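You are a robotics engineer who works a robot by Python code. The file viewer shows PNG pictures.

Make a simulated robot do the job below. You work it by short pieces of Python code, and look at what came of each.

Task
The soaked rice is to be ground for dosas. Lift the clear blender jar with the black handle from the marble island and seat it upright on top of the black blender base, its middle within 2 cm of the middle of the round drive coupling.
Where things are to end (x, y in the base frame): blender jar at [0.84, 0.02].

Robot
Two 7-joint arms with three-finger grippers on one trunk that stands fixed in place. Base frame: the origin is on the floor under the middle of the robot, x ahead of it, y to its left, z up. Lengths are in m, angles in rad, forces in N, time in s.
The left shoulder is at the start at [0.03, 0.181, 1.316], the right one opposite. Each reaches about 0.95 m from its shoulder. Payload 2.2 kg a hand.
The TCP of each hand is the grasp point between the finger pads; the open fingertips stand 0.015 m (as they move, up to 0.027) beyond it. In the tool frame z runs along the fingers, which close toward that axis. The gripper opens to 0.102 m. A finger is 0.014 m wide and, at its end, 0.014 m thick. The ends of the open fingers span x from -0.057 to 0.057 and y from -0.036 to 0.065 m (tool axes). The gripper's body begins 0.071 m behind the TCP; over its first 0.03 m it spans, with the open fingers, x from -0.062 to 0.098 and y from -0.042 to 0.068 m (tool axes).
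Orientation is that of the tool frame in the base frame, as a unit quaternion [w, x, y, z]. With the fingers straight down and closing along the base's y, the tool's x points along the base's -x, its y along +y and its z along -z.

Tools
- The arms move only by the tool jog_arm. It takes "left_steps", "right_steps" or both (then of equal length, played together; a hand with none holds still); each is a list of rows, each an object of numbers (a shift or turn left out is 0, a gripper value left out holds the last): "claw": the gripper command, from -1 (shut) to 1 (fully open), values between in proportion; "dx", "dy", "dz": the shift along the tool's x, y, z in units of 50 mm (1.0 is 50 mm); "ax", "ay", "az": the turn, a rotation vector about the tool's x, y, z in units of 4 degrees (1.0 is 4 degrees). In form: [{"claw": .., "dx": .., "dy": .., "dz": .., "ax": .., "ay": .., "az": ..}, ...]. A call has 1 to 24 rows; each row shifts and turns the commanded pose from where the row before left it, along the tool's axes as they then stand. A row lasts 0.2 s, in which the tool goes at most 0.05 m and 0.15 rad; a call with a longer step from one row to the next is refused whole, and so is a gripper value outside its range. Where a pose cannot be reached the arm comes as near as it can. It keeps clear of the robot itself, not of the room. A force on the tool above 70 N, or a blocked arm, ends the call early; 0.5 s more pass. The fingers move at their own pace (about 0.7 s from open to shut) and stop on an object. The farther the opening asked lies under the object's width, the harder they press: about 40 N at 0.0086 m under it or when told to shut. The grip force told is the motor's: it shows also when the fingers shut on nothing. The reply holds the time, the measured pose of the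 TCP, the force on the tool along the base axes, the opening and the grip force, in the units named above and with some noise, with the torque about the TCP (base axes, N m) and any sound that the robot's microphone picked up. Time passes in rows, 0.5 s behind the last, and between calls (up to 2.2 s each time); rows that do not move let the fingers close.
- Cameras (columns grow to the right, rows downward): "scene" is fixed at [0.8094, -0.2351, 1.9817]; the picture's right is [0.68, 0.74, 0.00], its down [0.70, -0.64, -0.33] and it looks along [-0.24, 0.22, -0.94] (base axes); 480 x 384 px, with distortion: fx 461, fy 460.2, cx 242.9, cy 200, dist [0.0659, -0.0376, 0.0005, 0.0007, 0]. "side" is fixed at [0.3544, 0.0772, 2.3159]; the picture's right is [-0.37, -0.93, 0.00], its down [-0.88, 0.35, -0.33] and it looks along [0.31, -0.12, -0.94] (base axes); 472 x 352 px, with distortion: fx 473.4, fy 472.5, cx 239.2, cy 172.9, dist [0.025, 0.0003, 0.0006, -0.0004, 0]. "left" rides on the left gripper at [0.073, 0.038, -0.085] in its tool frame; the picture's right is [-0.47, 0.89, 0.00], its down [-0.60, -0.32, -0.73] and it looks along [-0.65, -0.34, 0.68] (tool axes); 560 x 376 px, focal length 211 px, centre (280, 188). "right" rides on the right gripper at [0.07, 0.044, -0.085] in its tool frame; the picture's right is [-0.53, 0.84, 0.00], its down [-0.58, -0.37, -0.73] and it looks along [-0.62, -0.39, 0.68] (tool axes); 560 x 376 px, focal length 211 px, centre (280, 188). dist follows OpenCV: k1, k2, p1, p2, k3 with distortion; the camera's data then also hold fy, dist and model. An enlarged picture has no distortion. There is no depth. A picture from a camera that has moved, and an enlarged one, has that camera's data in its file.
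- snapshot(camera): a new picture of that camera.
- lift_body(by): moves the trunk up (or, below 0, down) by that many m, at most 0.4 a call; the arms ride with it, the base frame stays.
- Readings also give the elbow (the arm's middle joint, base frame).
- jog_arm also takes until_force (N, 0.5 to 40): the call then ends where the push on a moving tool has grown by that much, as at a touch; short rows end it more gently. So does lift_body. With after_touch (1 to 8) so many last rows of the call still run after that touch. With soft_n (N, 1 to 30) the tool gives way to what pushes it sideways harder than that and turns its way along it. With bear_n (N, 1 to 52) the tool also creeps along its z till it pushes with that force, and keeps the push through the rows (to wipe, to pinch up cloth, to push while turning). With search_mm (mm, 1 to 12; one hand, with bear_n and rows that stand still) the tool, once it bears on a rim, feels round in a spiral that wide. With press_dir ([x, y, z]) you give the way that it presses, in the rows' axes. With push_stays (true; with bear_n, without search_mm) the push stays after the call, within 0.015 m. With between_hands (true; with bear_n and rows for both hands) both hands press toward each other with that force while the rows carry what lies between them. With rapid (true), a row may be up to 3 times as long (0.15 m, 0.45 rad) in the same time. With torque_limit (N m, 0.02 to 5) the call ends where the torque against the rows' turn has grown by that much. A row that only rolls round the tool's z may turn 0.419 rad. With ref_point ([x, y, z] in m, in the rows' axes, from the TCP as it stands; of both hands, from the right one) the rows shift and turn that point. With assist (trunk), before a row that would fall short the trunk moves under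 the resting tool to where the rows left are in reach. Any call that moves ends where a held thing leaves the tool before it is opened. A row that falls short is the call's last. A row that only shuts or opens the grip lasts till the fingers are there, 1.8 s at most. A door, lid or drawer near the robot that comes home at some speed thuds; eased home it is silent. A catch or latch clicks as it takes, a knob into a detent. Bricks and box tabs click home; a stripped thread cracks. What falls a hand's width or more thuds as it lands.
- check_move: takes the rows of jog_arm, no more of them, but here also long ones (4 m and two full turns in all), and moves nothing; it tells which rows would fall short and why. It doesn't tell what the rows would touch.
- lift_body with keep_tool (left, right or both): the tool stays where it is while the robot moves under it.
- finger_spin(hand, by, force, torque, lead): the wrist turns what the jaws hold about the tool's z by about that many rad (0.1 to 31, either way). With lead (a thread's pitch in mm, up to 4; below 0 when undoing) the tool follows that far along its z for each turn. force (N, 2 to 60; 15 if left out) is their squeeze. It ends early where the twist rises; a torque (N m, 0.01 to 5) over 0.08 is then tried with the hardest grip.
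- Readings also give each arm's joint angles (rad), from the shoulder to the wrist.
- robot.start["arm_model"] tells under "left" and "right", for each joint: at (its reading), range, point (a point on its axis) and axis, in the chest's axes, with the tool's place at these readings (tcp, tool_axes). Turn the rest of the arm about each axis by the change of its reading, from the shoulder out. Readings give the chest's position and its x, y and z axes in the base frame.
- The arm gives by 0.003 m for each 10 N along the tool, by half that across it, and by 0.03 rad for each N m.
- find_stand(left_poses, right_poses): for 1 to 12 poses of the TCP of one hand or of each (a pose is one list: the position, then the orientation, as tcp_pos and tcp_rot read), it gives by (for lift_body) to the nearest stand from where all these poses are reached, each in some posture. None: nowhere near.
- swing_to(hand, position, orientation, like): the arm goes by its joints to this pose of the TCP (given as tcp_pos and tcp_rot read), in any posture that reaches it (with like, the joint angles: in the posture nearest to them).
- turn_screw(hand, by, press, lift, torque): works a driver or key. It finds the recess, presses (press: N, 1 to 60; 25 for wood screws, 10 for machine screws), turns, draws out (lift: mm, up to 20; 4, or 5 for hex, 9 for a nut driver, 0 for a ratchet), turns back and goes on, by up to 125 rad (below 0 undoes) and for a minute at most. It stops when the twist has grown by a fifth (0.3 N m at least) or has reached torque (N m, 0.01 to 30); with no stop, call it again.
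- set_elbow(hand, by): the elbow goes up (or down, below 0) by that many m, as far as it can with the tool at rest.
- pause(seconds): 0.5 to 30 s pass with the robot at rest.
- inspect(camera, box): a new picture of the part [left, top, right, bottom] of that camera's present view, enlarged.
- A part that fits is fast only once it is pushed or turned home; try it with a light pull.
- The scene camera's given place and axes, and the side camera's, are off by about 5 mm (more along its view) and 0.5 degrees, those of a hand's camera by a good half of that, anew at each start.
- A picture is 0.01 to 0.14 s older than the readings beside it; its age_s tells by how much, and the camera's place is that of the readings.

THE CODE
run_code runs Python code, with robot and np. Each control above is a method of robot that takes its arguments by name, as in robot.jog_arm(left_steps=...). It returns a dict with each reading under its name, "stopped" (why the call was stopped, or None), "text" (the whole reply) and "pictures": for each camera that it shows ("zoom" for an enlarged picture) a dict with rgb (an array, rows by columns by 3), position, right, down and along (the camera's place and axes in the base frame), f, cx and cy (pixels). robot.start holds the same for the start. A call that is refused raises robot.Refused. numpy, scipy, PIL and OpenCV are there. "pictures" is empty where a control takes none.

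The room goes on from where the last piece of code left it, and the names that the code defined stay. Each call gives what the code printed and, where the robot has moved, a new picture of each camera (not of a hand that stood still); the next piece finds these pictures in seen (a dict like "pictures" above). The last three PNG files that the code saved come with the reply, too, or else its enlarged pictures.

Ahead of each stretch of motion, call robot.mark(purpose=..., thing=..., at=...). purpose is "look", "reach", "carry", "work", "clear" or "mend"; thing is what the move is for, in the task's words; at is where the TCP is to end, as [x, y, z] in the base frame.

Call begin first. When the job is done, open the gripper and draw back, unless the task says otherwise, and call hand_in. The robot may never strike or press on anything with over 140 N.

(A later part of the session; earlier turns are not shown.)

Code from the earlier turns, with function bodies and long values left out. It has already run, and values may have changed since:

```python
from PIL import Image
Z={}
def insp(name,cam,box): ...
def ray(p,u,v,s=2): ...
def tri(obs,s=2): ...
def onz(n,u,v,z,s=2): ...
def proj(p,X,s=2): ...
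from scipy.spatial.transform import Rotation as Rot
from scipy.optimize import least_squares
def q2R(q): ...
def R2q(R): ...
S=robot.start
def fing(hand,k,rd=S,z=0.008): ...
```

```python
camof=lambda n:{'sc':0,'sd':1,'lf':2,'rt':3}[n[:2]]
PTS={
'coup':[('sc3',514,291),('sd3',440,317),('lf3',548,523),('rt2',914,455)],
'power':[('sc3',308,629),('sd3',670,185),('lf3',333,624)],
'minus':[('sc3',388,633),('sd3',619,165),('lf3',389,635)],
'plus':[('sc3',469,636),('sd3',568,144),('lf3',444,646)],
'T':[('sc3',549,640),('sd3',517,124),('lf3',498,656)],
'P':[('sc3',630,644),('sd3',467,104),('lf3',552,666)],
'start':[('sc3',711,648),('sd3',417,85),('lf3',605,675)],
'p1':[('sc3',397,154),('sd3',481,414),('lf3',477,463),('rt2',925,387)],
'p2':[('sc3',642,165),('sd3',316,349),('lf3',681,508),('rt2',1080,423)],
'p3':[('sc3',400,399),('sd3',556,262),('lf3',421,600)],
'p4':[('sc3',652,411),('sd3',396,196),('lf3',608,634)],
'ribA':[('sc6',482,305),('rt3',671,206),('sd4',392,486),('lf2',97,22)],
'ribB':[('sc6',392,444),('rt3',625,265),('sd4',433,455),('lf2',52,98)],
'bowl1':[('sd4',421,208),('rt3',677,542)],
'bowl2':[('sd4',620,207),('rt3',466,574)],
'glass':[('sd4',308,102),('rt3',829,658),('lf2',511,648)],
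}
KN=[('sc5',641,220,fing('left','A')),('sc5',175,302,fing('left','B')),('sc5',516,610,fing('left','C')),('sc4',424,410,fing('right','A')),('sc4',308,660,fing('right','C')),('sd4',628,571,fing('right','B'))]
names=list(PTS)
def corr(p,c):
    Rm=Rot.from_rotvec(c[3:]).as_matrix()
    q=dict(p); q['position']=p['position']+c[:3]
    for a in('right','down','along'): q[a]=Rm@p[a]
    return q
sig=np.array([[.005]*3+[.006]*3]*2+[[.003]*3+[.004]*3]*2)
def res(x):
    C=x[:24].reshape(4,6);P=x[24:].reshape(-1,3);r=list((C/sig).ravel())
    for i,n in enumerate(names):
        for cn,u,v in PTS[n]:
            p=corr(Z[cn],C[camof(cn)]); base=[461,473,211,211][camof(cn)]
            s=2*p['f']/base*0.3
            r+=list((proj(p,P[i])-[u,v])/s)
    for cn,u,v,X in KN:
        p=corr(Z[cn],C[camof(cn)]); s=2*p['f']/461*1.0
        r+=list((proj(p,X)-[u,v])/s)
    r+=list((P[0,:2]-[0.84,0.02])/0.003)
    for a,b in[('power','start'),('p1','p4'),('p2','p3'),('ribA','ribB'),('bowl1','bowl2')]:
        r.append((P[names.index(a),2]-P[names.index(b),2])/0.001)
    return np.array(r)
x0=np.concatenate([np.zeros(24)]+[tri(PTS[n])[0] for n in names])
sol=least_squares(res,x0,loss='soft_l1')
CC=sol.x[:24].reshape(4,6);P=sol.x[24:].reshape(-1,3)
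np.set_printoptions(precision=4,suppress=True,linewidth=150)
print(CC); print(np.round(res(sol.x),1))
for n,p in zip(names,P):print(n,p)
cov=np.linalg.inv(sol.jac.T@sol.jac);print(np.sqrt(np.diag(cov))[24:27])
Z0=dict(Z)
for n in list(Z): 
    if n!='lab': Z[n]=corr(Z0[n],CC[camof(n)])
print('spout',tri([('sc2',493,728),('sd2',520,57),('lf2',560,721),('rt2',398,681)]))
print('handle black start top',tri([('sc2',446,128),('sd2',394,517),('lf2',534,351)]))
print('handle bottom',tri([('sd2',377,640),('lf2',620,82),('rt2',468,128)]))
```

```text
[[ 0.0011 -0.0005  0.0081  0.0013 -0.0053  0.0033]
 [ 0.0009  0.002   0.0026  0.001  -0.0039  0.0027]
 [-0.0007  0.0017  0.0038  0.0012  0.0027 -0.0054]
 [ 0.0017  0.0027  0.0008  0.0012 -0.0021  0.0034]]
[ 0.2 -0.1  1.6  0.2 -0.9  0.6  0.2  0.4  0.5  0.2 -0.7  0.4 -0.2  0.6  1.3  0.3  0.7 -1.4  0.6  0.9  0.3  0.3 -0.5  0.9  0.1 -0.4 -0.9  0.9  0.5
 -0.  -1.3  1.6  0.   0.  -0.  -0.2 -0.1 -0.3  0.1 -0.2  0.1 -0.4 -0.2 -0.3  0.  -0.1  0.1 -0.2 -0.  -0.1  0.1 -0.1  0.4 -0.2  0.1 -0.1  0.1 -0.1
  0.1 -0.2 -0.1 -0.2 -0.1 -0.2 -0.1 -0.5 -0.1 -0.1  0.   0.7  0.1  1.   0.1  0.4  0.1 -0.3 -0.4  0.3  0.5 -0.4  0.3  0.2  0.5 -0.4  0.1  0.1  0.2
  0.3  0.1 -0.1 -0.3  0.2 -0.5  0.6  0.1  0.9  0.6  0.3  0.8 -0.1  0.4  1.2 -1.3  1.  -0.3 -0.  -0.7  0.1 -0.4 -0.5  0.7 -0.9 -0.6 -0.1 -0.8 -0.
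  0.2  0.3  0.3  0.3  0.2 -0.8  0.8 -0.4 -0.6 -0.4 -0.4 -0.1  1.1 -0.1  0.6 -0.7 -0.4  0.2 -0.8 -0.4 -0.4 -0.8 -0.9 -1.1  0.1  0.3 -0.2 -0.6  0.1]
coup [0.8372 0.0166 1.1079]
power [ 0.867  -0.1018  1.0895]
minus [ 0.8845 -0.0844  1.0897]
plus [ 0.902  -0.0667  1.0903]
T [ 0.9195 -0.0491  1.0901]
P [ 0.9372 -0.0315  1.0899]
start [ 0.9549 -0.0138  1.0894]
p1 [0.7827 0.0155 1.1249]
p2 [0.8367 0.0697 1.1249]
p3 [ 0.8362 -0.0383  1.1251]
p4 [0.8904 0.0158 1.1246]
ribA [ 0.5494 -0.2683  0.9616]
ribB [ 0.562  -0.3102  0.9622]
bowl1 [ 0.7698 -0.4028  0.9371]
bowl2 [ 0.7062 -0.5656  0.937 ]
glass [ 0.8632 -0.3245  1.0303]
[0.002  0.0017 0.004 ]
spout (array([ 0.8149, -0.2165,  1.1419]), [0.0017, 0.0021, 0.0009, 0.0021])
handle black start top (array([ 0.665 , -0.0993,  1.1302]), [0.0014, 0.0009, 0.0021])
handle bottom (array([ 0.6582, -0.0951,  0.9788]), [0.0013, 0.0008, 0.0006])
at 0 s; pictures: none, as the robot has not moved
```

```python
import cv2
from scipy.ndimage import map_coordinates, gaussian_filter
def big(n,s=2):
    im=Image.fromarray(Z[n]['rgb']); return np.array(im.resize((im.width*s,im.height*s),Image.LANCZOS))
def projs(p,X,s=2):
    X=np.atleast_2d(X)-p['position'];z=X@p['along']
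    u=p['cx']+p['f']*(X@p['right'])/z; v=p['cy']+p['f']*(X@p['down'])/z
    return np.stack([(u+0.5)*s-0.5,(v+0.5)*s-0.5],1)
rimobs={'sc2':[(226,450),(710,440),(470,194),(265,300),(330,229),(600,229),(678,325),(686,555),(620,634),(246,550),(300,625)],
'sd2':[(268,260),(669,270),(300,165),(380,97),(620,150),(640,365),(560,437),(470,457),(350,420),(290,348)],
'lf2':[(316,530),(345,465),(420,428),(500,423),(600,447),(700,510),(748,600),(720,670),(345,615)],
'rt2':[(296,560),(325,475),(400,412),(330,635)]}
def rimres(x):
    r=[]
    for n,pts in rimobs.items():
        for u,v in pts:
            X=onz(n,u,v,x[2]); r.append(np.hypot(*(X[:2]-x[:2]))-x[3])
    return np.array(r)
def onz(n,u,v,z,s=2):
    o,d=ray(Z[n],u,v,s);return (o+d*(z-o[2])/d[2])
s_=least_squares(rimres,[0.745,-0.16,1.14,0.08]);print(s_.x,s_.fun.round(4))
RIM=s_.x
sp=tri([('sc2',493,728),('sd2',520,57),('lf2',560,721)])[0]
hb=onz('sc2',445,130,1.13); hb2=onz('sc2',443,52,1.09)
for X in (sp,hb,hb2):
    d=X[:2]-RIM[:2];print(X,np.linalg.norm(d),np.degrees(np.arctan2(d[1],d[0])))
# foot corners
print('foot', tri([('sd2',287,530),('lf2',772,118),('rt2',487,188)]), tri([('sd2',520,599),('lf2',532,92),('rt2',297,175)]))
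# rice top
print('rice',tri([('sc2',458,472),('sd2',464,330)]))
```

```text
[ 0.743  -0.1624  1.1432  0.0767] [-0.0002 -0.0007 -0.0007  0.0006  0.0018  0.0006 -0.0018  0.0005  0.0001  0.0014  0.0016 -0.0005 -0.0009 -0.0007  0.0003 -0.0009 -0.0018 -0.001
 -0.0005  0.0001 -0.001  -0.0015  0.0001  0.0018  0.0023  0.0011 -0.0006 -0.0003  0.0022  0.002  -0.0021 -0.0006 -0.0006 -0.0001]
[ 0.8147 -0.2155  1.1426] 0.08921509894048026 -36.52401717228086
[ 0.6639 -0.1004  1.13  ] 0.10053641089260863 141.90750779527363
[ 0.6359 -0.0758  1.09  ] 0.13774569976290402 141.0251757828043
foot (array([ 0.7333, -0.0866,  0.9038]), [0.0025, 0.0011, 0.0018]) (array([ 0.6679, -0.1703,  0.9099]), [0.0007, 0.0009, 0.0003])
rice (array([ 0.7444, -0.1669,  1.0624]), [0.0005, 0.0005])
at 0 s; pictures: none, as the robot has not moved
```

```python
JC=RIM[:2].copy(); ha=np.radians(141.6); hd=np.array([np.cos(ha),np.sin(ha),0]); nd=np.array([np.sin(ha),-np.cos(ha),0])
def HP(rho,z,n=0): return np.array([JC[0],JC[1],z])+hd*rho+nd*n
sil={'rt4':[(440,176),(500,212),(570,253),(635,292),(700,350),(760,412),(805,457),(824,500),(829,560),(822,620),(331,305),(380,352),(440,403),(495,450),(540,505),(585,558)],
'lf2':[(588,68),(565,105),(545,140),(520,190),(497,240),(489,275),(489,320),(653,95),(637,135),(620,172),(600,220),(580,265),(574,300),(573,335)],
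'sc2':[(403,95),(405,130),(483,90),(485,125),(443,51),(415,62),(472,62)],
'sd2':[(359,520),(349,560),(343,600),(344,635),(428,535),(420,570),(412,605),(408,640)]}
def seg_ray(o,d,a,b):
    t=np.linspace(0,1,40)[:,None];X=a+(b-a)*t-o
    return np.min(np.linalg.norm(X-np.outer(X@d,d),axis=1))
zs=[0.975,None]
def poly(x):
    return [(0.075,x[0]),(x[1],x[0]-0.001),(x[2],x[3]),(x[4],x[5]),(x[6],x[7]),(x[8],0.975)]
def hres(x):
    Pp=[HP(a,b,x[10]) for a,b in poly(x)];r=[]
    for n,pts in sil.items():
        for u,v in pts:
            o,d=ray(Z[n],u,v)
            r.append((min(seg_ray(o,d,a,b) for a,b in zip(Pp[:-1],Pp[1:]))-x[9])/0.0005)
    r+=list((x-xh0)/0.01)
    return np.array(r)
xh0=np.array([1.117,0.10,0.118,1.108,0.123,1.085,0.119,1.03,0.108,0.013,0])
sh=least_squares(hres,xh0,x_scale=0.001,diff_step=1e-4);print(sh.x,sh.fun.round(1));print(np.array(poly(sh.x)))
ims=[]
for n in ['rt4','lf2','sd2']:
    im=big(n)
    Pp=np.array([HP(a,b,sh.x[10]) for a,b in poly(sh.x)])
    uv=projs(Z[n],Pp)
    for X,q in zip(Pp,uv):
        rr=sh.x[9]*2*Z[n]['f']/((X-Z[n]['position'])@Z[n]['along'])
        cv2.circle(im,tuple(int(a) for a in q),int(rr),(255,255,0),1)
    cv2.polylines(im,[uv.astype(np.int32)],False,(255,0,0),1)
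    th=np.linspace(0,2*np.pi,100)
    for rad,z in[(RIM[3],RIM[2]),(0.062,1.062),(0.05,0.945)]:
        cv2.polylines(im,[projs(Z[n],np.stack([JC[0]+rad*np.cos(th),JC[1]+rad*np.sin(th),z+0*th],1)).astype(np.int32)],False,(0,255,0),1)
    Image.fromarray(im).save('ov_'+n+'.png')
```

```text
[1.1228 0.1017 0.1185 1.1159 0.1199 1.0928 0.1155 1.0385 0.1062 0.0131 0.0002] [-0.8 -1.  -0.7  1.   0.5 -0.5  2.2  0.6  0.1  2.7 -2.2 -1.8 -0.8 -1.2  0.1  0.2 -1.5 -0.6 -0.3 -0.4  0.2 -1.2 -1.2  0.   1.6  1.6  1.3 -0.6  0.1
 -0.2  1.3  1.4  0.4 -0.3 -1.5 -0.4 -0.2 -0.9 -1.9 -1.4 -1.   1.2  2.6  2.3  1.4  0.6  0.2  0.1  0.8 -0.3  0.8 -0.3  0.9 -0.2  0.   0. ]
[[0.075  1.1228]
 [0.1017 1.1218]
 [0.1185 1.1159]
 [0.1199 1.0928]
 [0.1155 1.0385]
 [0.1062 0.975 ]]
at 0 s; pictures: ov_rt4.png, ov_lf2.png, ov_sd2.png
```

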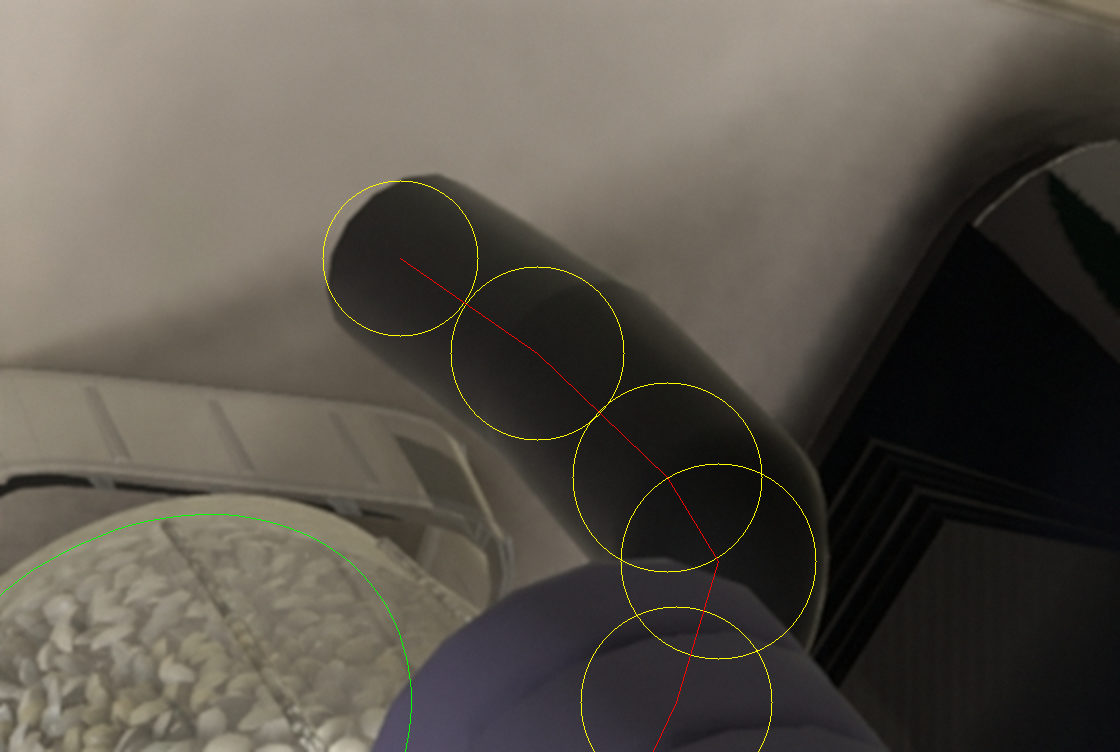

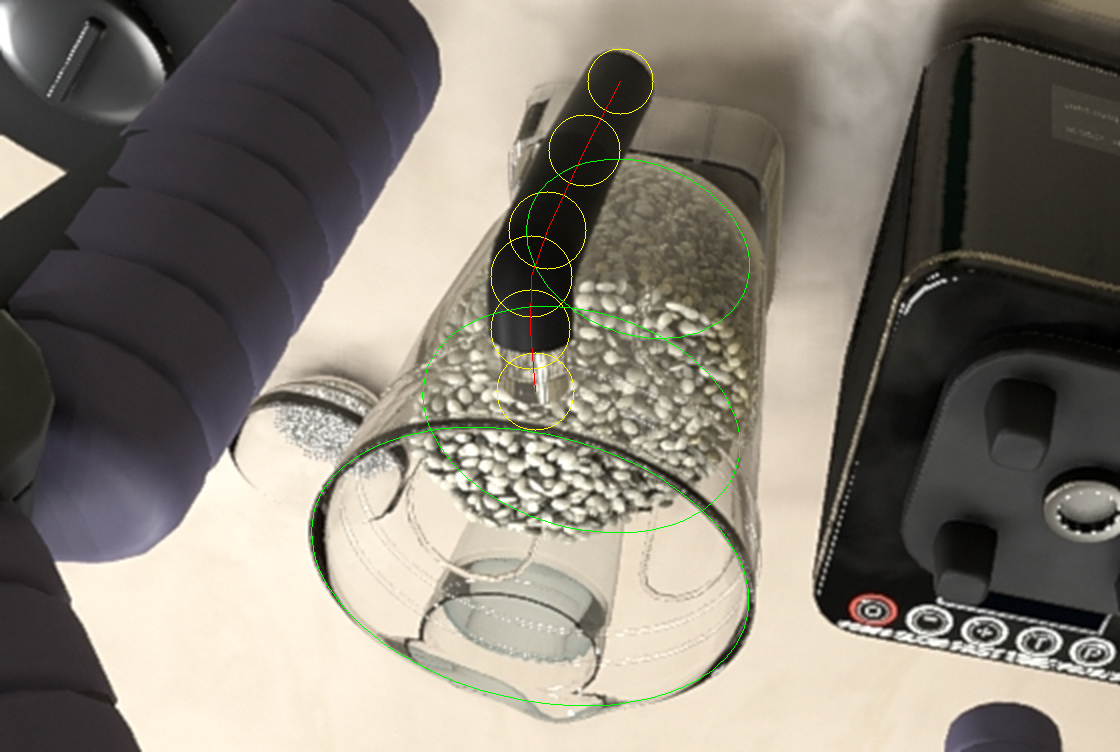

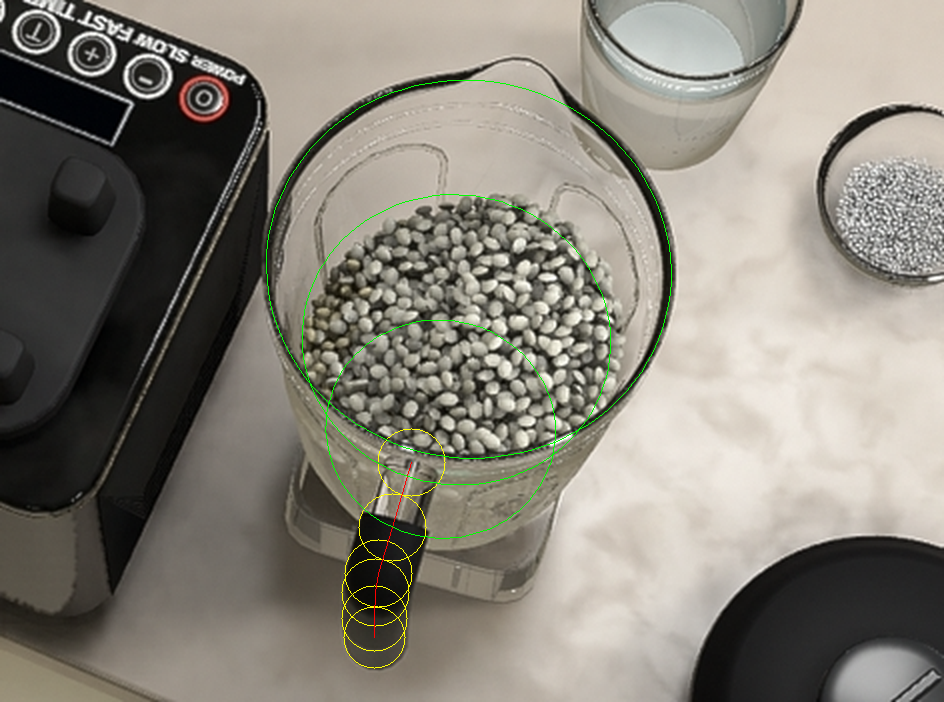

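```python
from scipy.spatial.transform import Slerp
def rows_from(p0,R0,poses,claws=None):
    rows=[];p=np.array(p0,float);R=R0
    for i,(p1,R1) in enumerate(poses):
        d=R.T@(np.array(p1)-p)/0.05; w=Rot.from_matrix(R.T@R1).as_rotvec()/np.radians(4)
        row=dict(zip(['dx','dy','dz','ax','ay','az'],[float(a) for a in list(d)+list(w)]))
        if claws is not None and claws[i] is not None: row['claw']=float(claws[i])
        rows.append(row);p=np.array(p1,float);R=R1
    return rows
def Rax(ax,deg): return Rot.from_rotvec(np.array(ax,float)/np.linalg.norm(ax)*np.radians(deg)).as_matrix()
def slerp(R0,R1,t): return R0@Rot.from_rotvec(Rot.from_matrix(R0.T@R1).as_rotvec()*t).as_matrix()
up=np.array([0,0,1.])
Rnat=np.stack([-up,hd,nd],1); print(np.linalg.det(Rnat),nd)
# bar leans outward at its top by about 4.5 deg
Rg=Rax(nd,-4.5)@Rnat@Rax([0,0,1],60)
print('bar dir',Rax(nd,-4.5)@up, 'dot hd',(Rax(nd,-4.5)@up)@hd)
G=HP(0.1255,1.068)
for k,a in {'A':90,'B':-30,'C':210}.items():
    X=G+Rg@np.array([np.cos(np.radians(a)),np.sin(np.radians(a)),0])*0.026
    print(k,(X[:2]-JC)@hd[:2],X[2])
p0=np.array(S['right_tcp_pos']);R0=q2R(S['right_tcp_rot'])
PRE=G-nd*0.075+hd*0.003
BC=np.array([0.8368,0.0160])
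Rz=Rax(up,-6.6)
Gd=np.array([*BC,0])+Rz@(G-np.array([*JC,0]))
poses=[(p0+(PRE-p0)*t,slerp(R0,Rg,t)) for t in np.linspace(0,1,9)[1:]]+[(G,Rg),(G+up*0.13,Rg),(G+up*0.26,Rg),((G+Gd)/2+up*0.26,Rax(up,-3.3)@Rg),(Gd+up*0.26,Rz@Rg),(Gd+up*0.195,Rz@Rg),(Gd+up*0.195-Rz@nd*0.12,Rz@Rg)]
r=robot.check_move(right_steps=rows_from(p0,R0,poses));print(r['text'])
print(G,Gd,PRE,np.degrees(Rot.from_matrix(R0.T@Rg).magnitude()))
```

```text
1.0 [0.6211 0.7837 0.    ]
bar dir [-0.0615  0.0487  0.9969] dot hd 0.07845909572784494
A 0.14022656216004564 1.0894272809041725
B 0.13669328851701562 1.0445327826069037
C 0.09958014932293871 1.070039936488924
every row is in reach
[ 0.6447 -0.0844  1.068 ] [0.7481 0.1047 1.068 ] [ 0.5957 -0.1414  1.068 ] 90.22267175650052
at 0 s; pictures: scene, side
```

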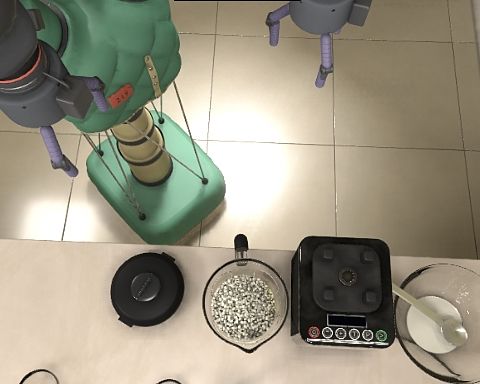

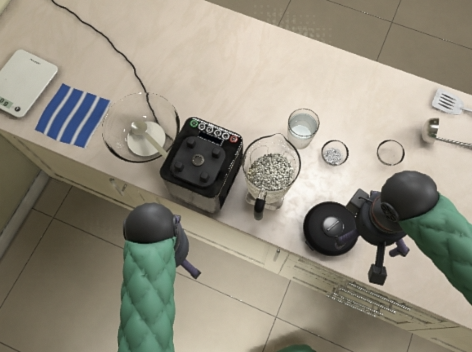

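```python
AM=S['arm_model']['right']; CH=np.array(S['chest position']); CA=np.array(S['chest axes']).T
def fk(q):
    Rr=np.eye(3);t=np.zeros(3);pts=[]
    for i in range(7):
        a=np.array(AM['axis'][i]);p=np.array(AM['point'][i])
        pts.append(CH+CA@(Rr@p+t))
        Ri=Rot.from_rotvec(a/np.linalg.norm(a)*(q[i]-AM['at'][i])).as_matrix()
        t=t+Rr@(p-Ri@p);Rr=Rr@Ri
    return CH+CA@(Rr@np.array(AM['tcp'])+t),CA@Rr@np.array(AM['tool_axes']).T,pts
lo,hi=np.array(AM['range']).T
def ik(p,R,q0):
    f=lambda q:np.concatenate([(fk(q)[0]-p)*100,Rot.from_matrix(fk(q)[1].T@R).as_rotvec()*30,(q-q0)*0.3])
    return least_squares(f,q0,bounds=(lo,hi)).x
q=np.array(AM['at'])
for p,R in poses:
    q=ik(p,R,q);a,b,pts=fk(q);print(q.round(2),'err',np.linalg.norm(a-p).round(4),'elbow',pts[3].round(2),'wrist',pts[5].round(2))
```

```text
[-0.12 -0.1   0.37  1.55 -0.22  1.24  0.17] err 0.0 elbow [ 0.1  -0.3   1.65] wrist [ 0.44 -0.24  1.62]
[-0.02 -0.14  0.45  1.64 -0.04  0.97  0.01] err 0.0 elbow [ 0.1  -0.3   1.65] wrist [ 0.43 -0.26  1.56]
[ 0.1  -0.15  0.56  1.68  0.24  0.74 -0.29] err 0.0 elbow [ 0.11 -0.31  1.63] wrist [ 0.43 -0.29  1.49]
[ 0.2  -0.16  0.75  1.63  0.67  0.63 -0.75] err 0.0 elbow [ 0.13 -0.31  1.61] wrist [ 0.42 -0.31  1.42]
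[ 0.3  -0.15  1.    1.49  1.09  0.68 -1.21] err 0.0 elbow [ 0.16 -0.32  1.56] wrist [ 0.42 -0.32  1.34]
[ 0.38 -0.02  1.16  1.32  1.38  0.83 -1.55] err 0.0 elbow [ 0.2  -0.32  1.51] wrist [ 0.43 -0.33  1.25]
[ 0.44  0.21  1.23  1.12  1.55  1.02 -1.75] err 0.0 elbow [ 0.24 -0.33  1.44] wrist [ 0.44 -0.33  1.16]
[ 0.47  0.52  1.2   0.91  1.63  1.22 -1.86] err 0.0 elbow [ 0.27 -0.33  1.36] wrist [ 0.45 -0.32  1.07]
[ 0.33  0.65  1.14  0.81  1.74  1.15 -1.84] err 0.0 elbow [ 0.3  -0.29  1.35] wrist [ 0.5  -0.26  1.07]
[ 0.24  0.29  1.14  1.04  1.76  1.08 -1.72] err 0.0 elbow [ 0.27 -0.29  1.45] wrist [ 0.5  -0.26  1.2 ]
[ 0.15  0.05  1.05  1.18  1.72  0.98 -1.51] err 0.0 elbow [ 0.22 -0.29  1.53] wrist [ 0.5  -0.26  1.33]
[-0.05  0.21  1.06  1.02  1.94  0.8  -1.6 ] err 0.0 elbow [ 0.26 -0.24  1.51] wrist [ 0.54 -0.16  1.33]
[-0.21  0.46  0.98  0.79  2.14  0.64 -1.67] err 0.0 elbow [ 0.3  -0.18  1.48] wrist [ 0.59 -0.06  1.33]
[-0.18  0.57  1.02  0.73  2.19  0.71 -1.76] err 0.0 elbow [ 0.31 -0.17  1.44] wrist [ 0.59 -0.06  1.26]
[-0.04  0.18  1.21  1.07  2.15  0.86 -1.85] err 0.0 elbow [ 0.25 -0.23  1.49] wrist [ 0.5  -0.14  1.26]
at 0 s; pictures: none, as the robot has not moved
```

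```python
CMD={'p':p0.copy(),'R':R0.copy()}
def go(poses,claws=None,**kw):
    rows=rows_from(CMD['p'],CMD['R'],poses,claws)
    r=robot.jog_arm(right_steps=rows,**kw)
    CMD['p']=np.array(poses[-1][0],float);CMD['R']=poses[-1][1]
    show(r);return r
def show(r):
    print('stopped',r['stopped'],'clock',r['clock'])
    for k in r:
        if k.startswith('right_') or k.startswith('chest p') or 'sound' in k: print(k,r[k])
    print('pos err',np.array(r['right_tcp_pos'])-CMD['p'],'rot err deg',np.degrees(Rot.from_matrix(q2R(r['right_tcp_rot'])@CMD['R'].T).as_rotvec()))
ease=lambda N:(1-np.cos(np.pi*np.arange(1,N+1)/N))/2
ctrl=PRE-nd*0.06+up*0.06
ts=ease(19)
poses=[((1-t)**2*p0+2*t*(1-t)*ctrl+t*t*PRE,slerp(R0,Rg,t)) for t in ts]
claws=[0.96+(0.29-0.96)*t for t in ts]
rows=rows_from(p0,R0,poses,claws)
print(max(np.linalg.norm([w['dx'],w['dy'],w['dz']]) for w in rows),max(np.linalg.norm([w['ax'],w['ay'],w['az']]) for w in rows)*np.radians(4))
robot.mark(purpose='reach',thing='blender jar (black handle)',at=[float(a) for a in G])
r1=go(poses,claws); print(r1['text'])
```

```text
0.7789315639063578 0.13003626521418932
stopped None clock 5.2
right_tcp_pos [0.5942, -0.1394, 1.0703]
right_tcp_rot [0.419, 0.024, 0.706, 0.571]
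right_contact_force [0.7, -0.9, -0.3]
right_torque [0.01, 0.01, -0.01]
right_width 0.064
right_gripper_force 0.1
right_joint angles [0.468, 0.52, 1.148, 0.983, 1.642, 1.227, -1.887]
right_elbow [0.2759, -0.3351, 1.3758]
chest position [0.0049, -0.0003, 1.3144]
pos err [-0.0015  0.002   0.0023] rot err deg [0.2253 0.046  0.182 ]
clock: 5.2
left_tcp_pos: [0.5516, 0.1438, 1.4006]
left_tcp_rot: [-0.002, 0.0, 1.0, 0.0]
left_contact_force: [-0.6, 1.2, 0.2]
left_torque: [0.01, 0.01, 0.01]
left_width: 0.0999
left_gripper_force: 0.1
left_joint angles: [-0.269, 0.449, -0.037, 1.384, -0.34, 1.447, 0.328]
left_elbow: [0.214, 0.2483, 1.6351]
right_tcp_pos: [0.5942, -0.1394, 1.0703]
right_tcp_rot: [0.419, 0.024, 0.706, 0.571]
right_contact_force: [0.7, -0.9, -0.3]
right_torque: [0.01, 0.01, -0.01]
right_width: 0.064
right_gripper_force: 0.1
right_joint angles: [0.468, 0.52, 1.148, 0.983, 1.642, 1.227, -1.887]
right_elbow: [0.2759, -0.3351, 1.3758]
right joints allow a turn about the tool's z of: [5.061, -1.222]
trunk travel left (down, up): [-0.4, 0.14]
chest position: [0.0049, -0.0003, 1.3144]
chest axes: [[1.0, 0.0, -0.0033], [0.0, 1.0, 0.0005], [0.0033, -0.0005, 1.0]]
at 5 s; pictures: scene, right, side
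```

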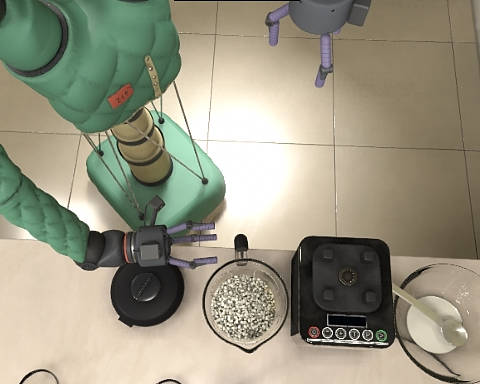

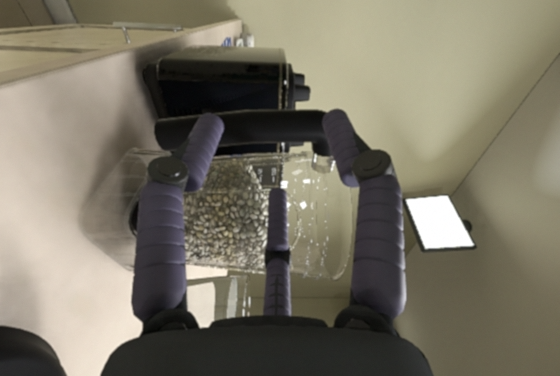

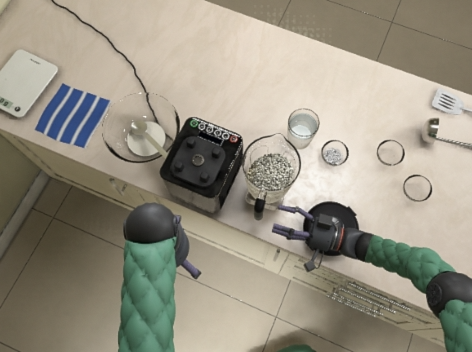

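```python
Rr0=q2R(S['right_tcp_rot']); ct=np.concatenate([Rr0.T@CC[3,:3],Rr0.T@CC[3,3:]])
def look(name,cam,box,rd=None):
    p=robot.inspect(camera=cam,box=box)['pictures']['zoom']; Z0[name]=p
    c=CC[camof(name)]
    if cam=='right':
        Rt=q2R(rd['right_tcp_rot']); c=np.concatenate([Rt@ct[:3],Rt@ct[3:]])
    Z[name]=corr(p,c); return Z[name]
look('sc7','scene',[160,205,280,301]); look('rt5','right',[130,60,370,220],r1); look('sd5','side',[235,170,335,245])
for n in ['sc7','rt5','sd5']:
    im=big(n)
    Pp=np.array([HP(a,b) for a,b in poly(sh.x)]); uv=projs(Z[n],Pp)
    for X,q in zip(Pp,uv):
        rr=sh.x[9]*2*Z[n]['f']/((X-Z[n]['position'])@Z[n]['along'])
        cv2.circle(im,tuple(int(a) for a in q),int(rr),(255,255,0),1)
    for k in 'ABC':
        L=projs(Z[n],[fing('right',k,r1,z) for z in (-0.02,0.017,0.1)])
        cv2.polylines(im,[L.astype(np.int32)],False,(255,0,0),1); cv2.circle(im,tuple(int(a) for a in L[1]),3,(255,0,0),1)
    Image.fromarray(im).save('ov_'+n+'.png')
```

```text
at 5 s; pictures: ov_sc7.png, ov_rt5.png, ov_sd5.png
```

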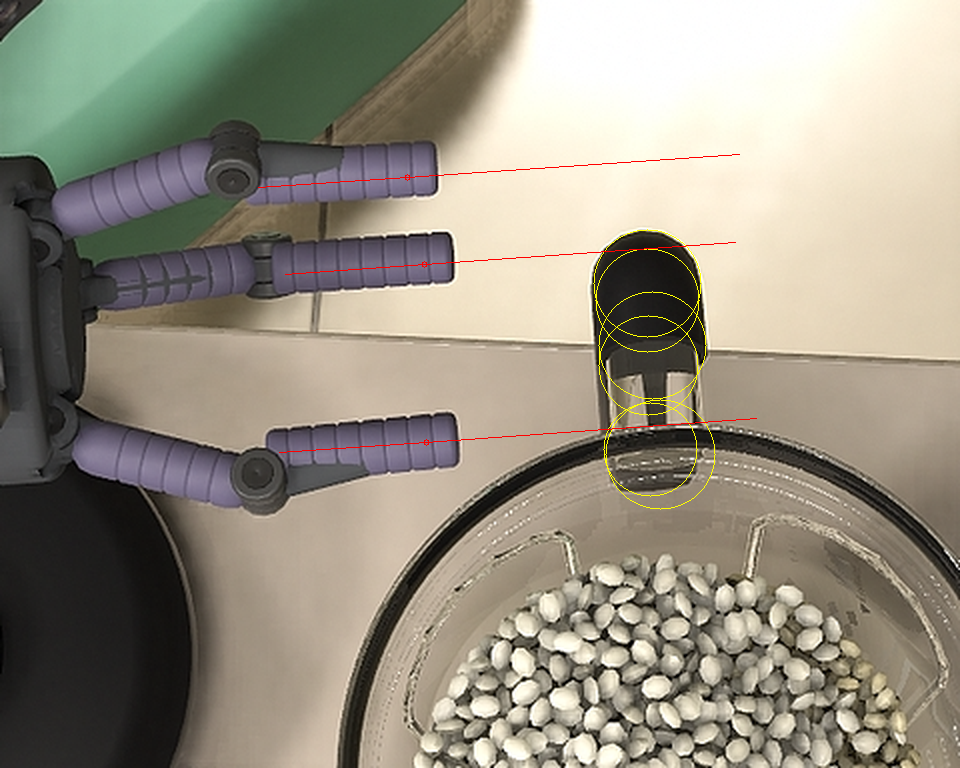

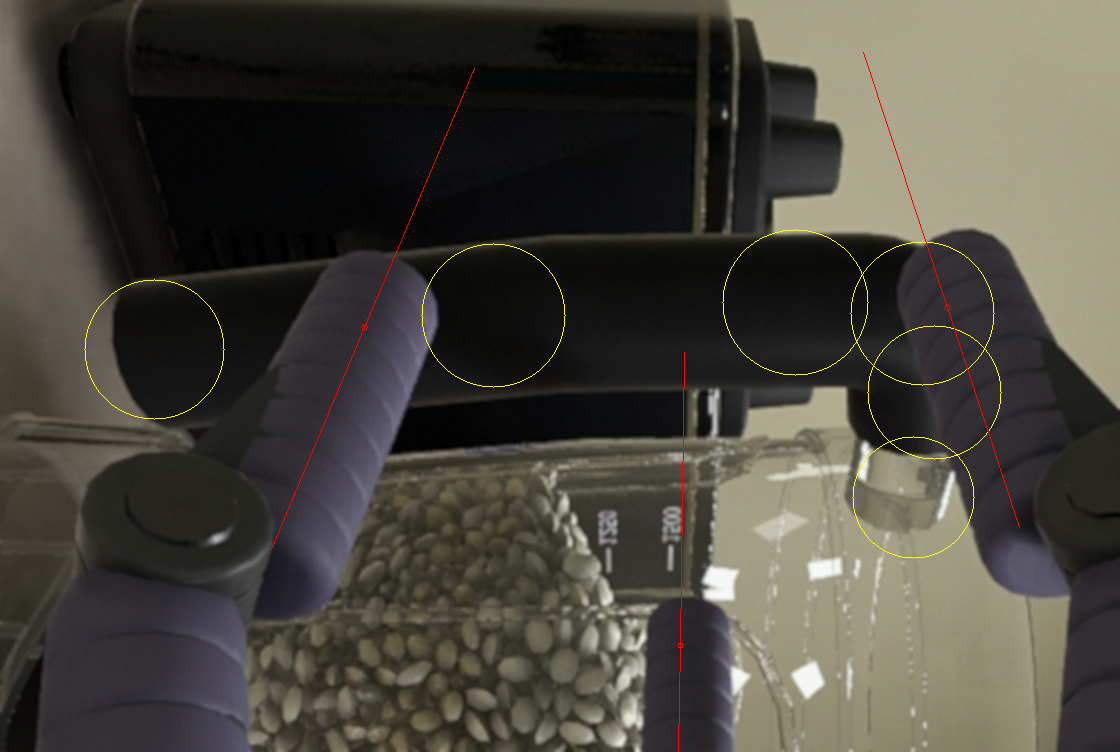

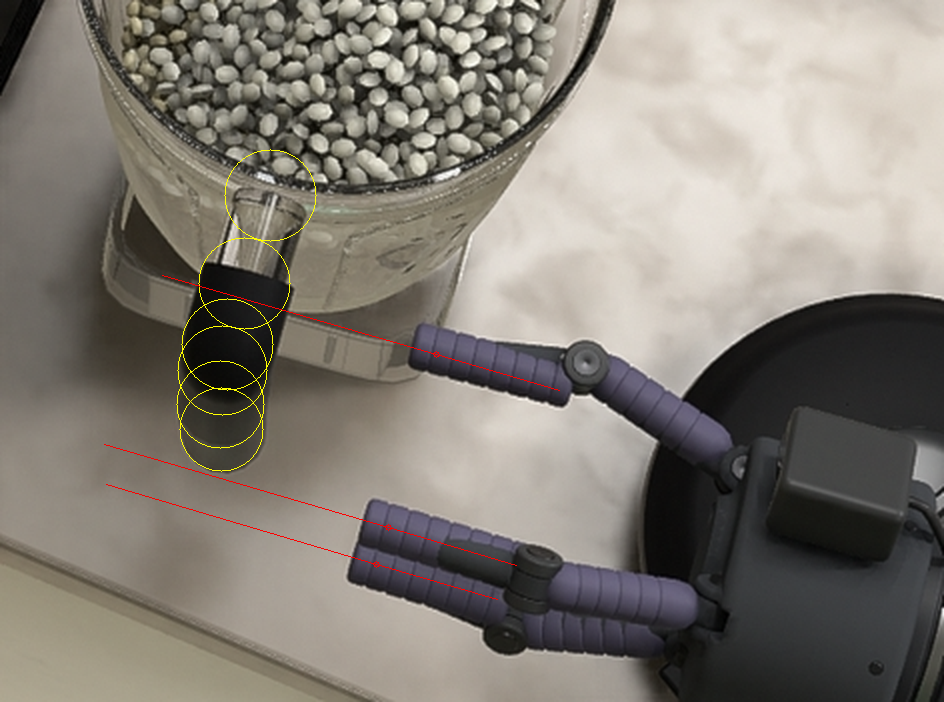

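```python
def onplane(n,u,v,p0_,nrm):
    o,d=ray(Z[n],u,v); return o+d*((p0_-o)@nrm)/(d@nrm)
g=big('rt5').astype(float).mean(2)
for u,(a,b) in {170:(274,427),240:(267,420),450:(246,398),500:(240,393),550:(235,388),620:(234,387),720:(233,386),780:(233,386),840:(233,386)}.items():
    X=onplane('rt5',u,(a+b)/2,HP(0,0),nd); Xa=onplane('rt5',u,a,HP(0,0),nd)
    o,d=ray(Z['rt5'],u,a)
    print(u,'rho',round((X[:2]-JC)@hd[:2],4),'z',round(X[2],4),'rad',round(np.linalg.norm(np.cross(X-o,d)),4))
for u in (780,800,840): 
    col=g[:,u]; e=np.abs(np.diff(gaussian_filter(col,1.5))); print(u,np.argmax(e[200:260])+200,np.argmax(e[360:400])+360)
for u,v in[(848,388),(850,420),(865,445),(545,235),(545,388),(113,300),(140,410)]:
    X=onplane('rt5',u,v,HP(0,0),nd);print((u,v),round((X[:2]-JC)@hd[:2],4),round(X[2],4))
# jar wall seen edge-on
for u,v in[(400,452),(600,442),(800,432)]:
    o,d=ray(Z['rt5'],u,v); d2=d[:2]/np.linalg.norm(d[:2]); w=JC-o[:2]; t=(w@d2)/np.linalg.norm(d[:2]); print('wall r',abs(w[0]*d2[1]-w[1]*d2[0]),'z',(o+d*t)[2])
Image.fromarray(big('rt5')).save('rt5_x2.png')
look('rt6','right',[60,120,230,290],r1); Image.fromarray(big('rt6')).save('rt6_x2.png')
look('rt7','right',[240,50,340,150],r1); Image.fromarray(big('rt7')).save('rt7_x2.png')
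```

```text
170 rho 0.1061 z 0.9778 rad 0.0136
240 rho 0.1081 z 0.9912 rad 0.0135
450 rho 0.1139 z 1.0305 rad 0.013
500 rho 0.1153 z 1.0397 rad 0.013
550 rho 0.1166 z 1.0488 rad 0.0129
620 rho 0.1173 z 1.0614 rad 0.0129
720 rho 0.1181 z 1.0793 rad 0.0129
780 rho 0.1185 z 1.0901 rad 0.0129
840 rho 0.1188 z 1.1009 rad 0.0129
780 234 386
800 234 386
840 233 386
(848, 388) 0.1022 1.1048
(850, 420) 0.0947 1.1063
(865, 445) 0.0886 1.1103
(545, 235) 0.1311 1.049
(545, 388) 0.1002 1.0466
(113, 300) 0.1162 0.9714
(140, 410) 0.0924 0.9672
wall r 0.06528135882836901 z 1.0017572152442604
wall r 0.06914578103558279 z 1.0527611395929848
wall r 0.07302511876847705 z 1.1037610831620677
at 5 s; pictures: rt5_x2.png, rt6_x2.png, rt7_x2.png
```

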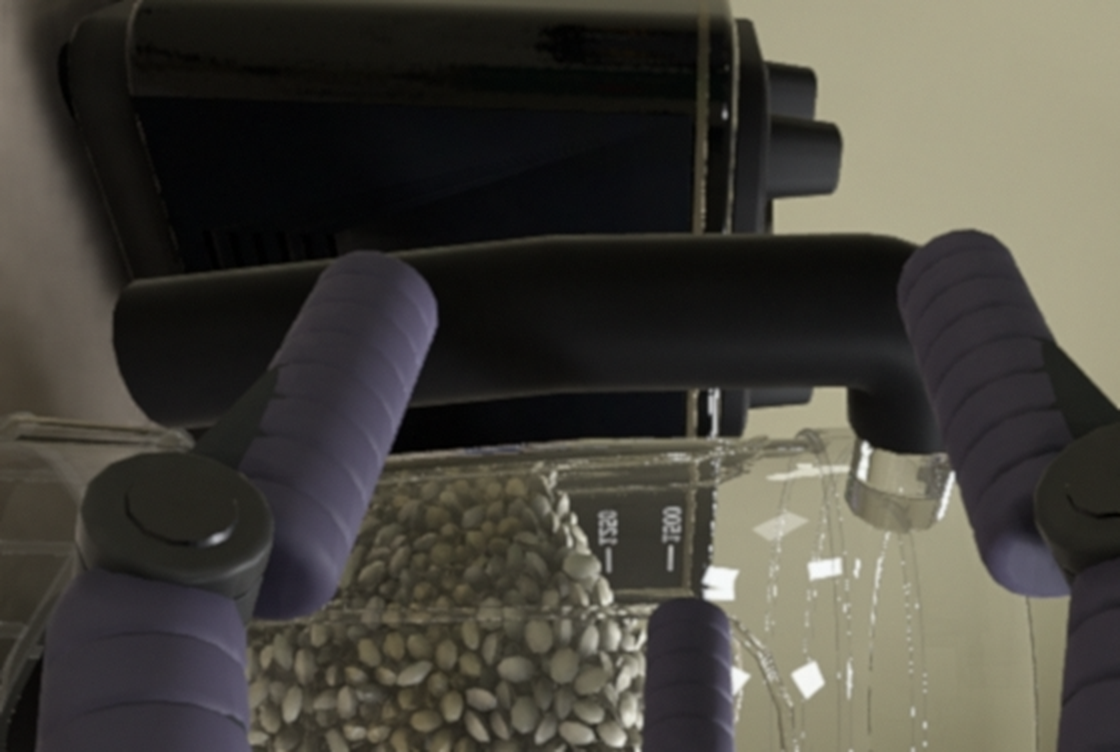

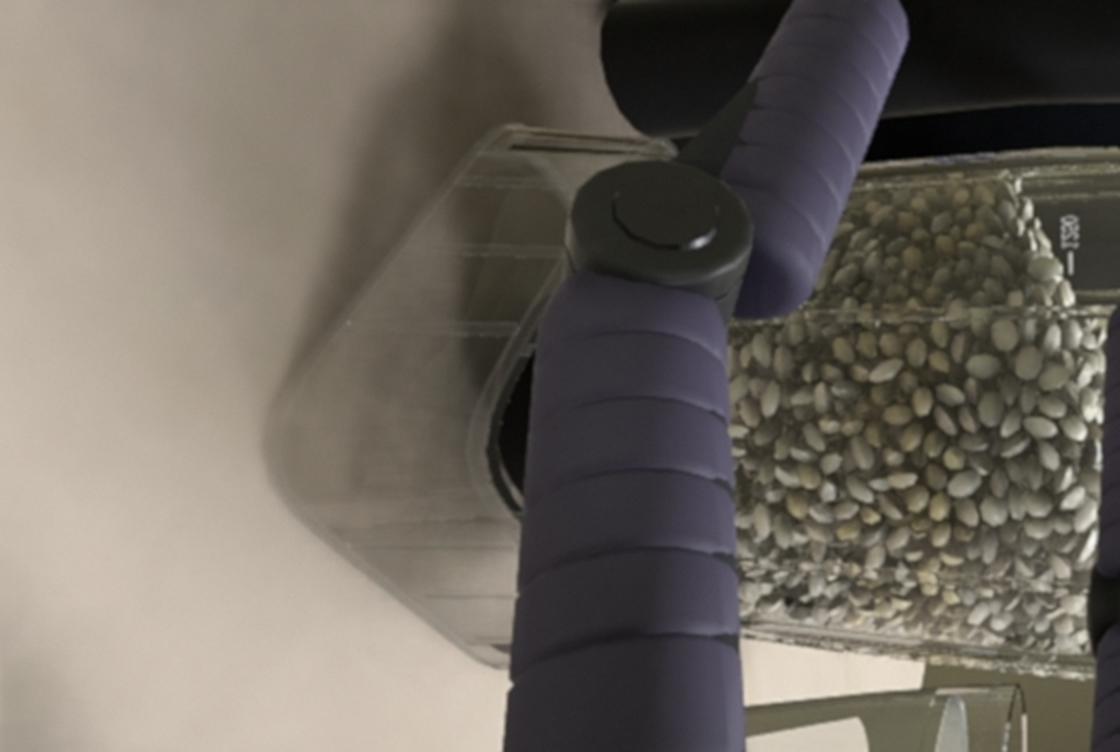

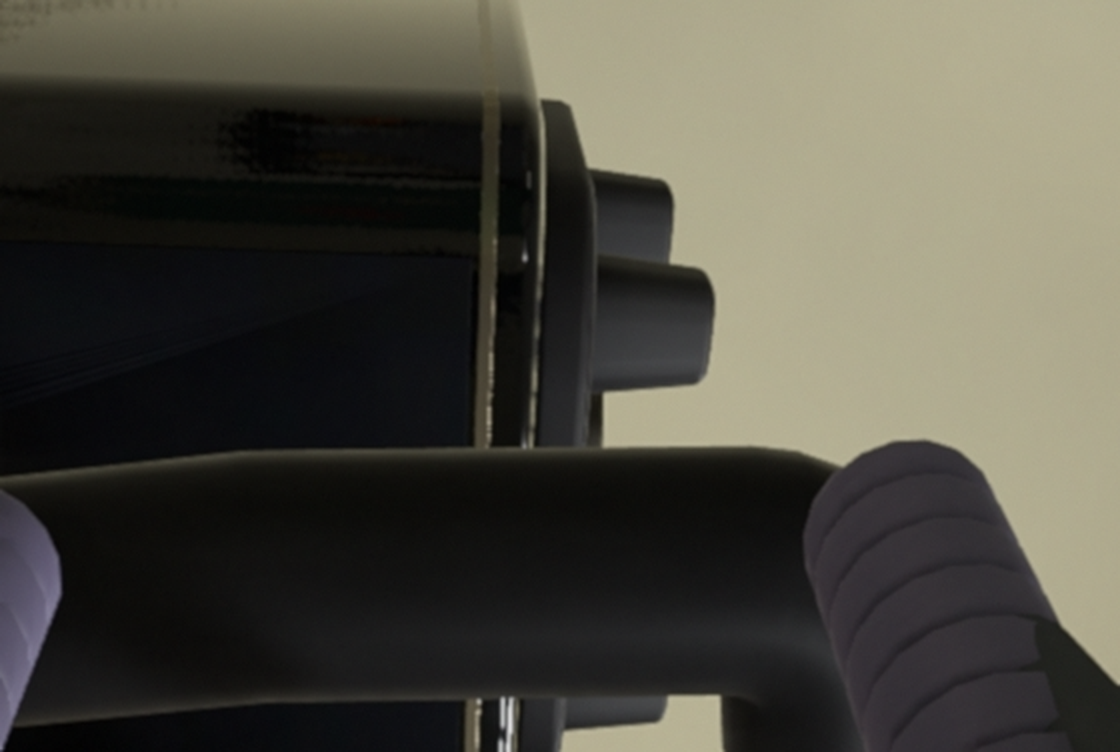

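```python
CMD['p']=np.array(r1['right_tcp_pos']);CMD['R']=q2R(r1['right_tcp_rot'])
Rg=Rax(nd,-2.4)@Rnat@Rax([0,0,1],60)
G=HP(0.1253,1.076)
pa,Ra=CMD['p'].copy(),CMD['R'].copy()
print('now rho',(pa[:2]-JC)@hd[:2],'n',(pa[:2]-JC)@nd[:2])
ts=ease(7)
poses=[]
for t in ts:
    p=pa+(G-pa)*t; tz=min(1,t*2); p[2]=pa[2]+(G[2]-pa[2])*tz
    poses.append((p,slerp(Ra,Rg,tz)))
claws=[0.18]*7
poses+=[(G,Rg)]*3; claws+=[0.18,-1,-1]
robot.mark(purpose='reach',thing='blender jar (black handle)',at=[float(a) for a in G])
r2=go(poses,claws)
look('rt8','right',[0,0,560,376],r2); look('sc8','scene',[190,215,310,360]); look('sd8','side',[232,125,322,235]); look('rt9','right',[20,100,290,330],r2)
for n in ['sc8','sd8','rt8']: Image.fromarray(big(n)).save(n+'_x2.png')
```

```text
now rho 0.13090647144535564 n -0.07440344769917885
stopped None clock 8.6
right_tcp_pos [0.6463, -0.084, 1.0769]
right_tcp_rot [0.411, 0.035, 0.707, 0.574]
right_contact_force [1.1, -3.1, 0.3]
right_mean force [0.59, -0.99, 0.06]
right_torque [0.16, -0.29, -0.01]
right_width 0.0363
right_gripper_force 39.3
right_joint angles [0.323, 0.623, 1.098, 0.894, 1.761, 1.147, -1.829]
right_elbow [0.3049, -0.2969, 1.366]
chest position [0.006, -0.0004, 1.3148]
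pos err [0.0015 0.0006 0.0009] rot err deg [-0.3499 -0.1942 -0.0373]
at 9 s; pictures: scene, right, side, sc8_x2.png, sd8_x2.png, rt8_x2.png
```

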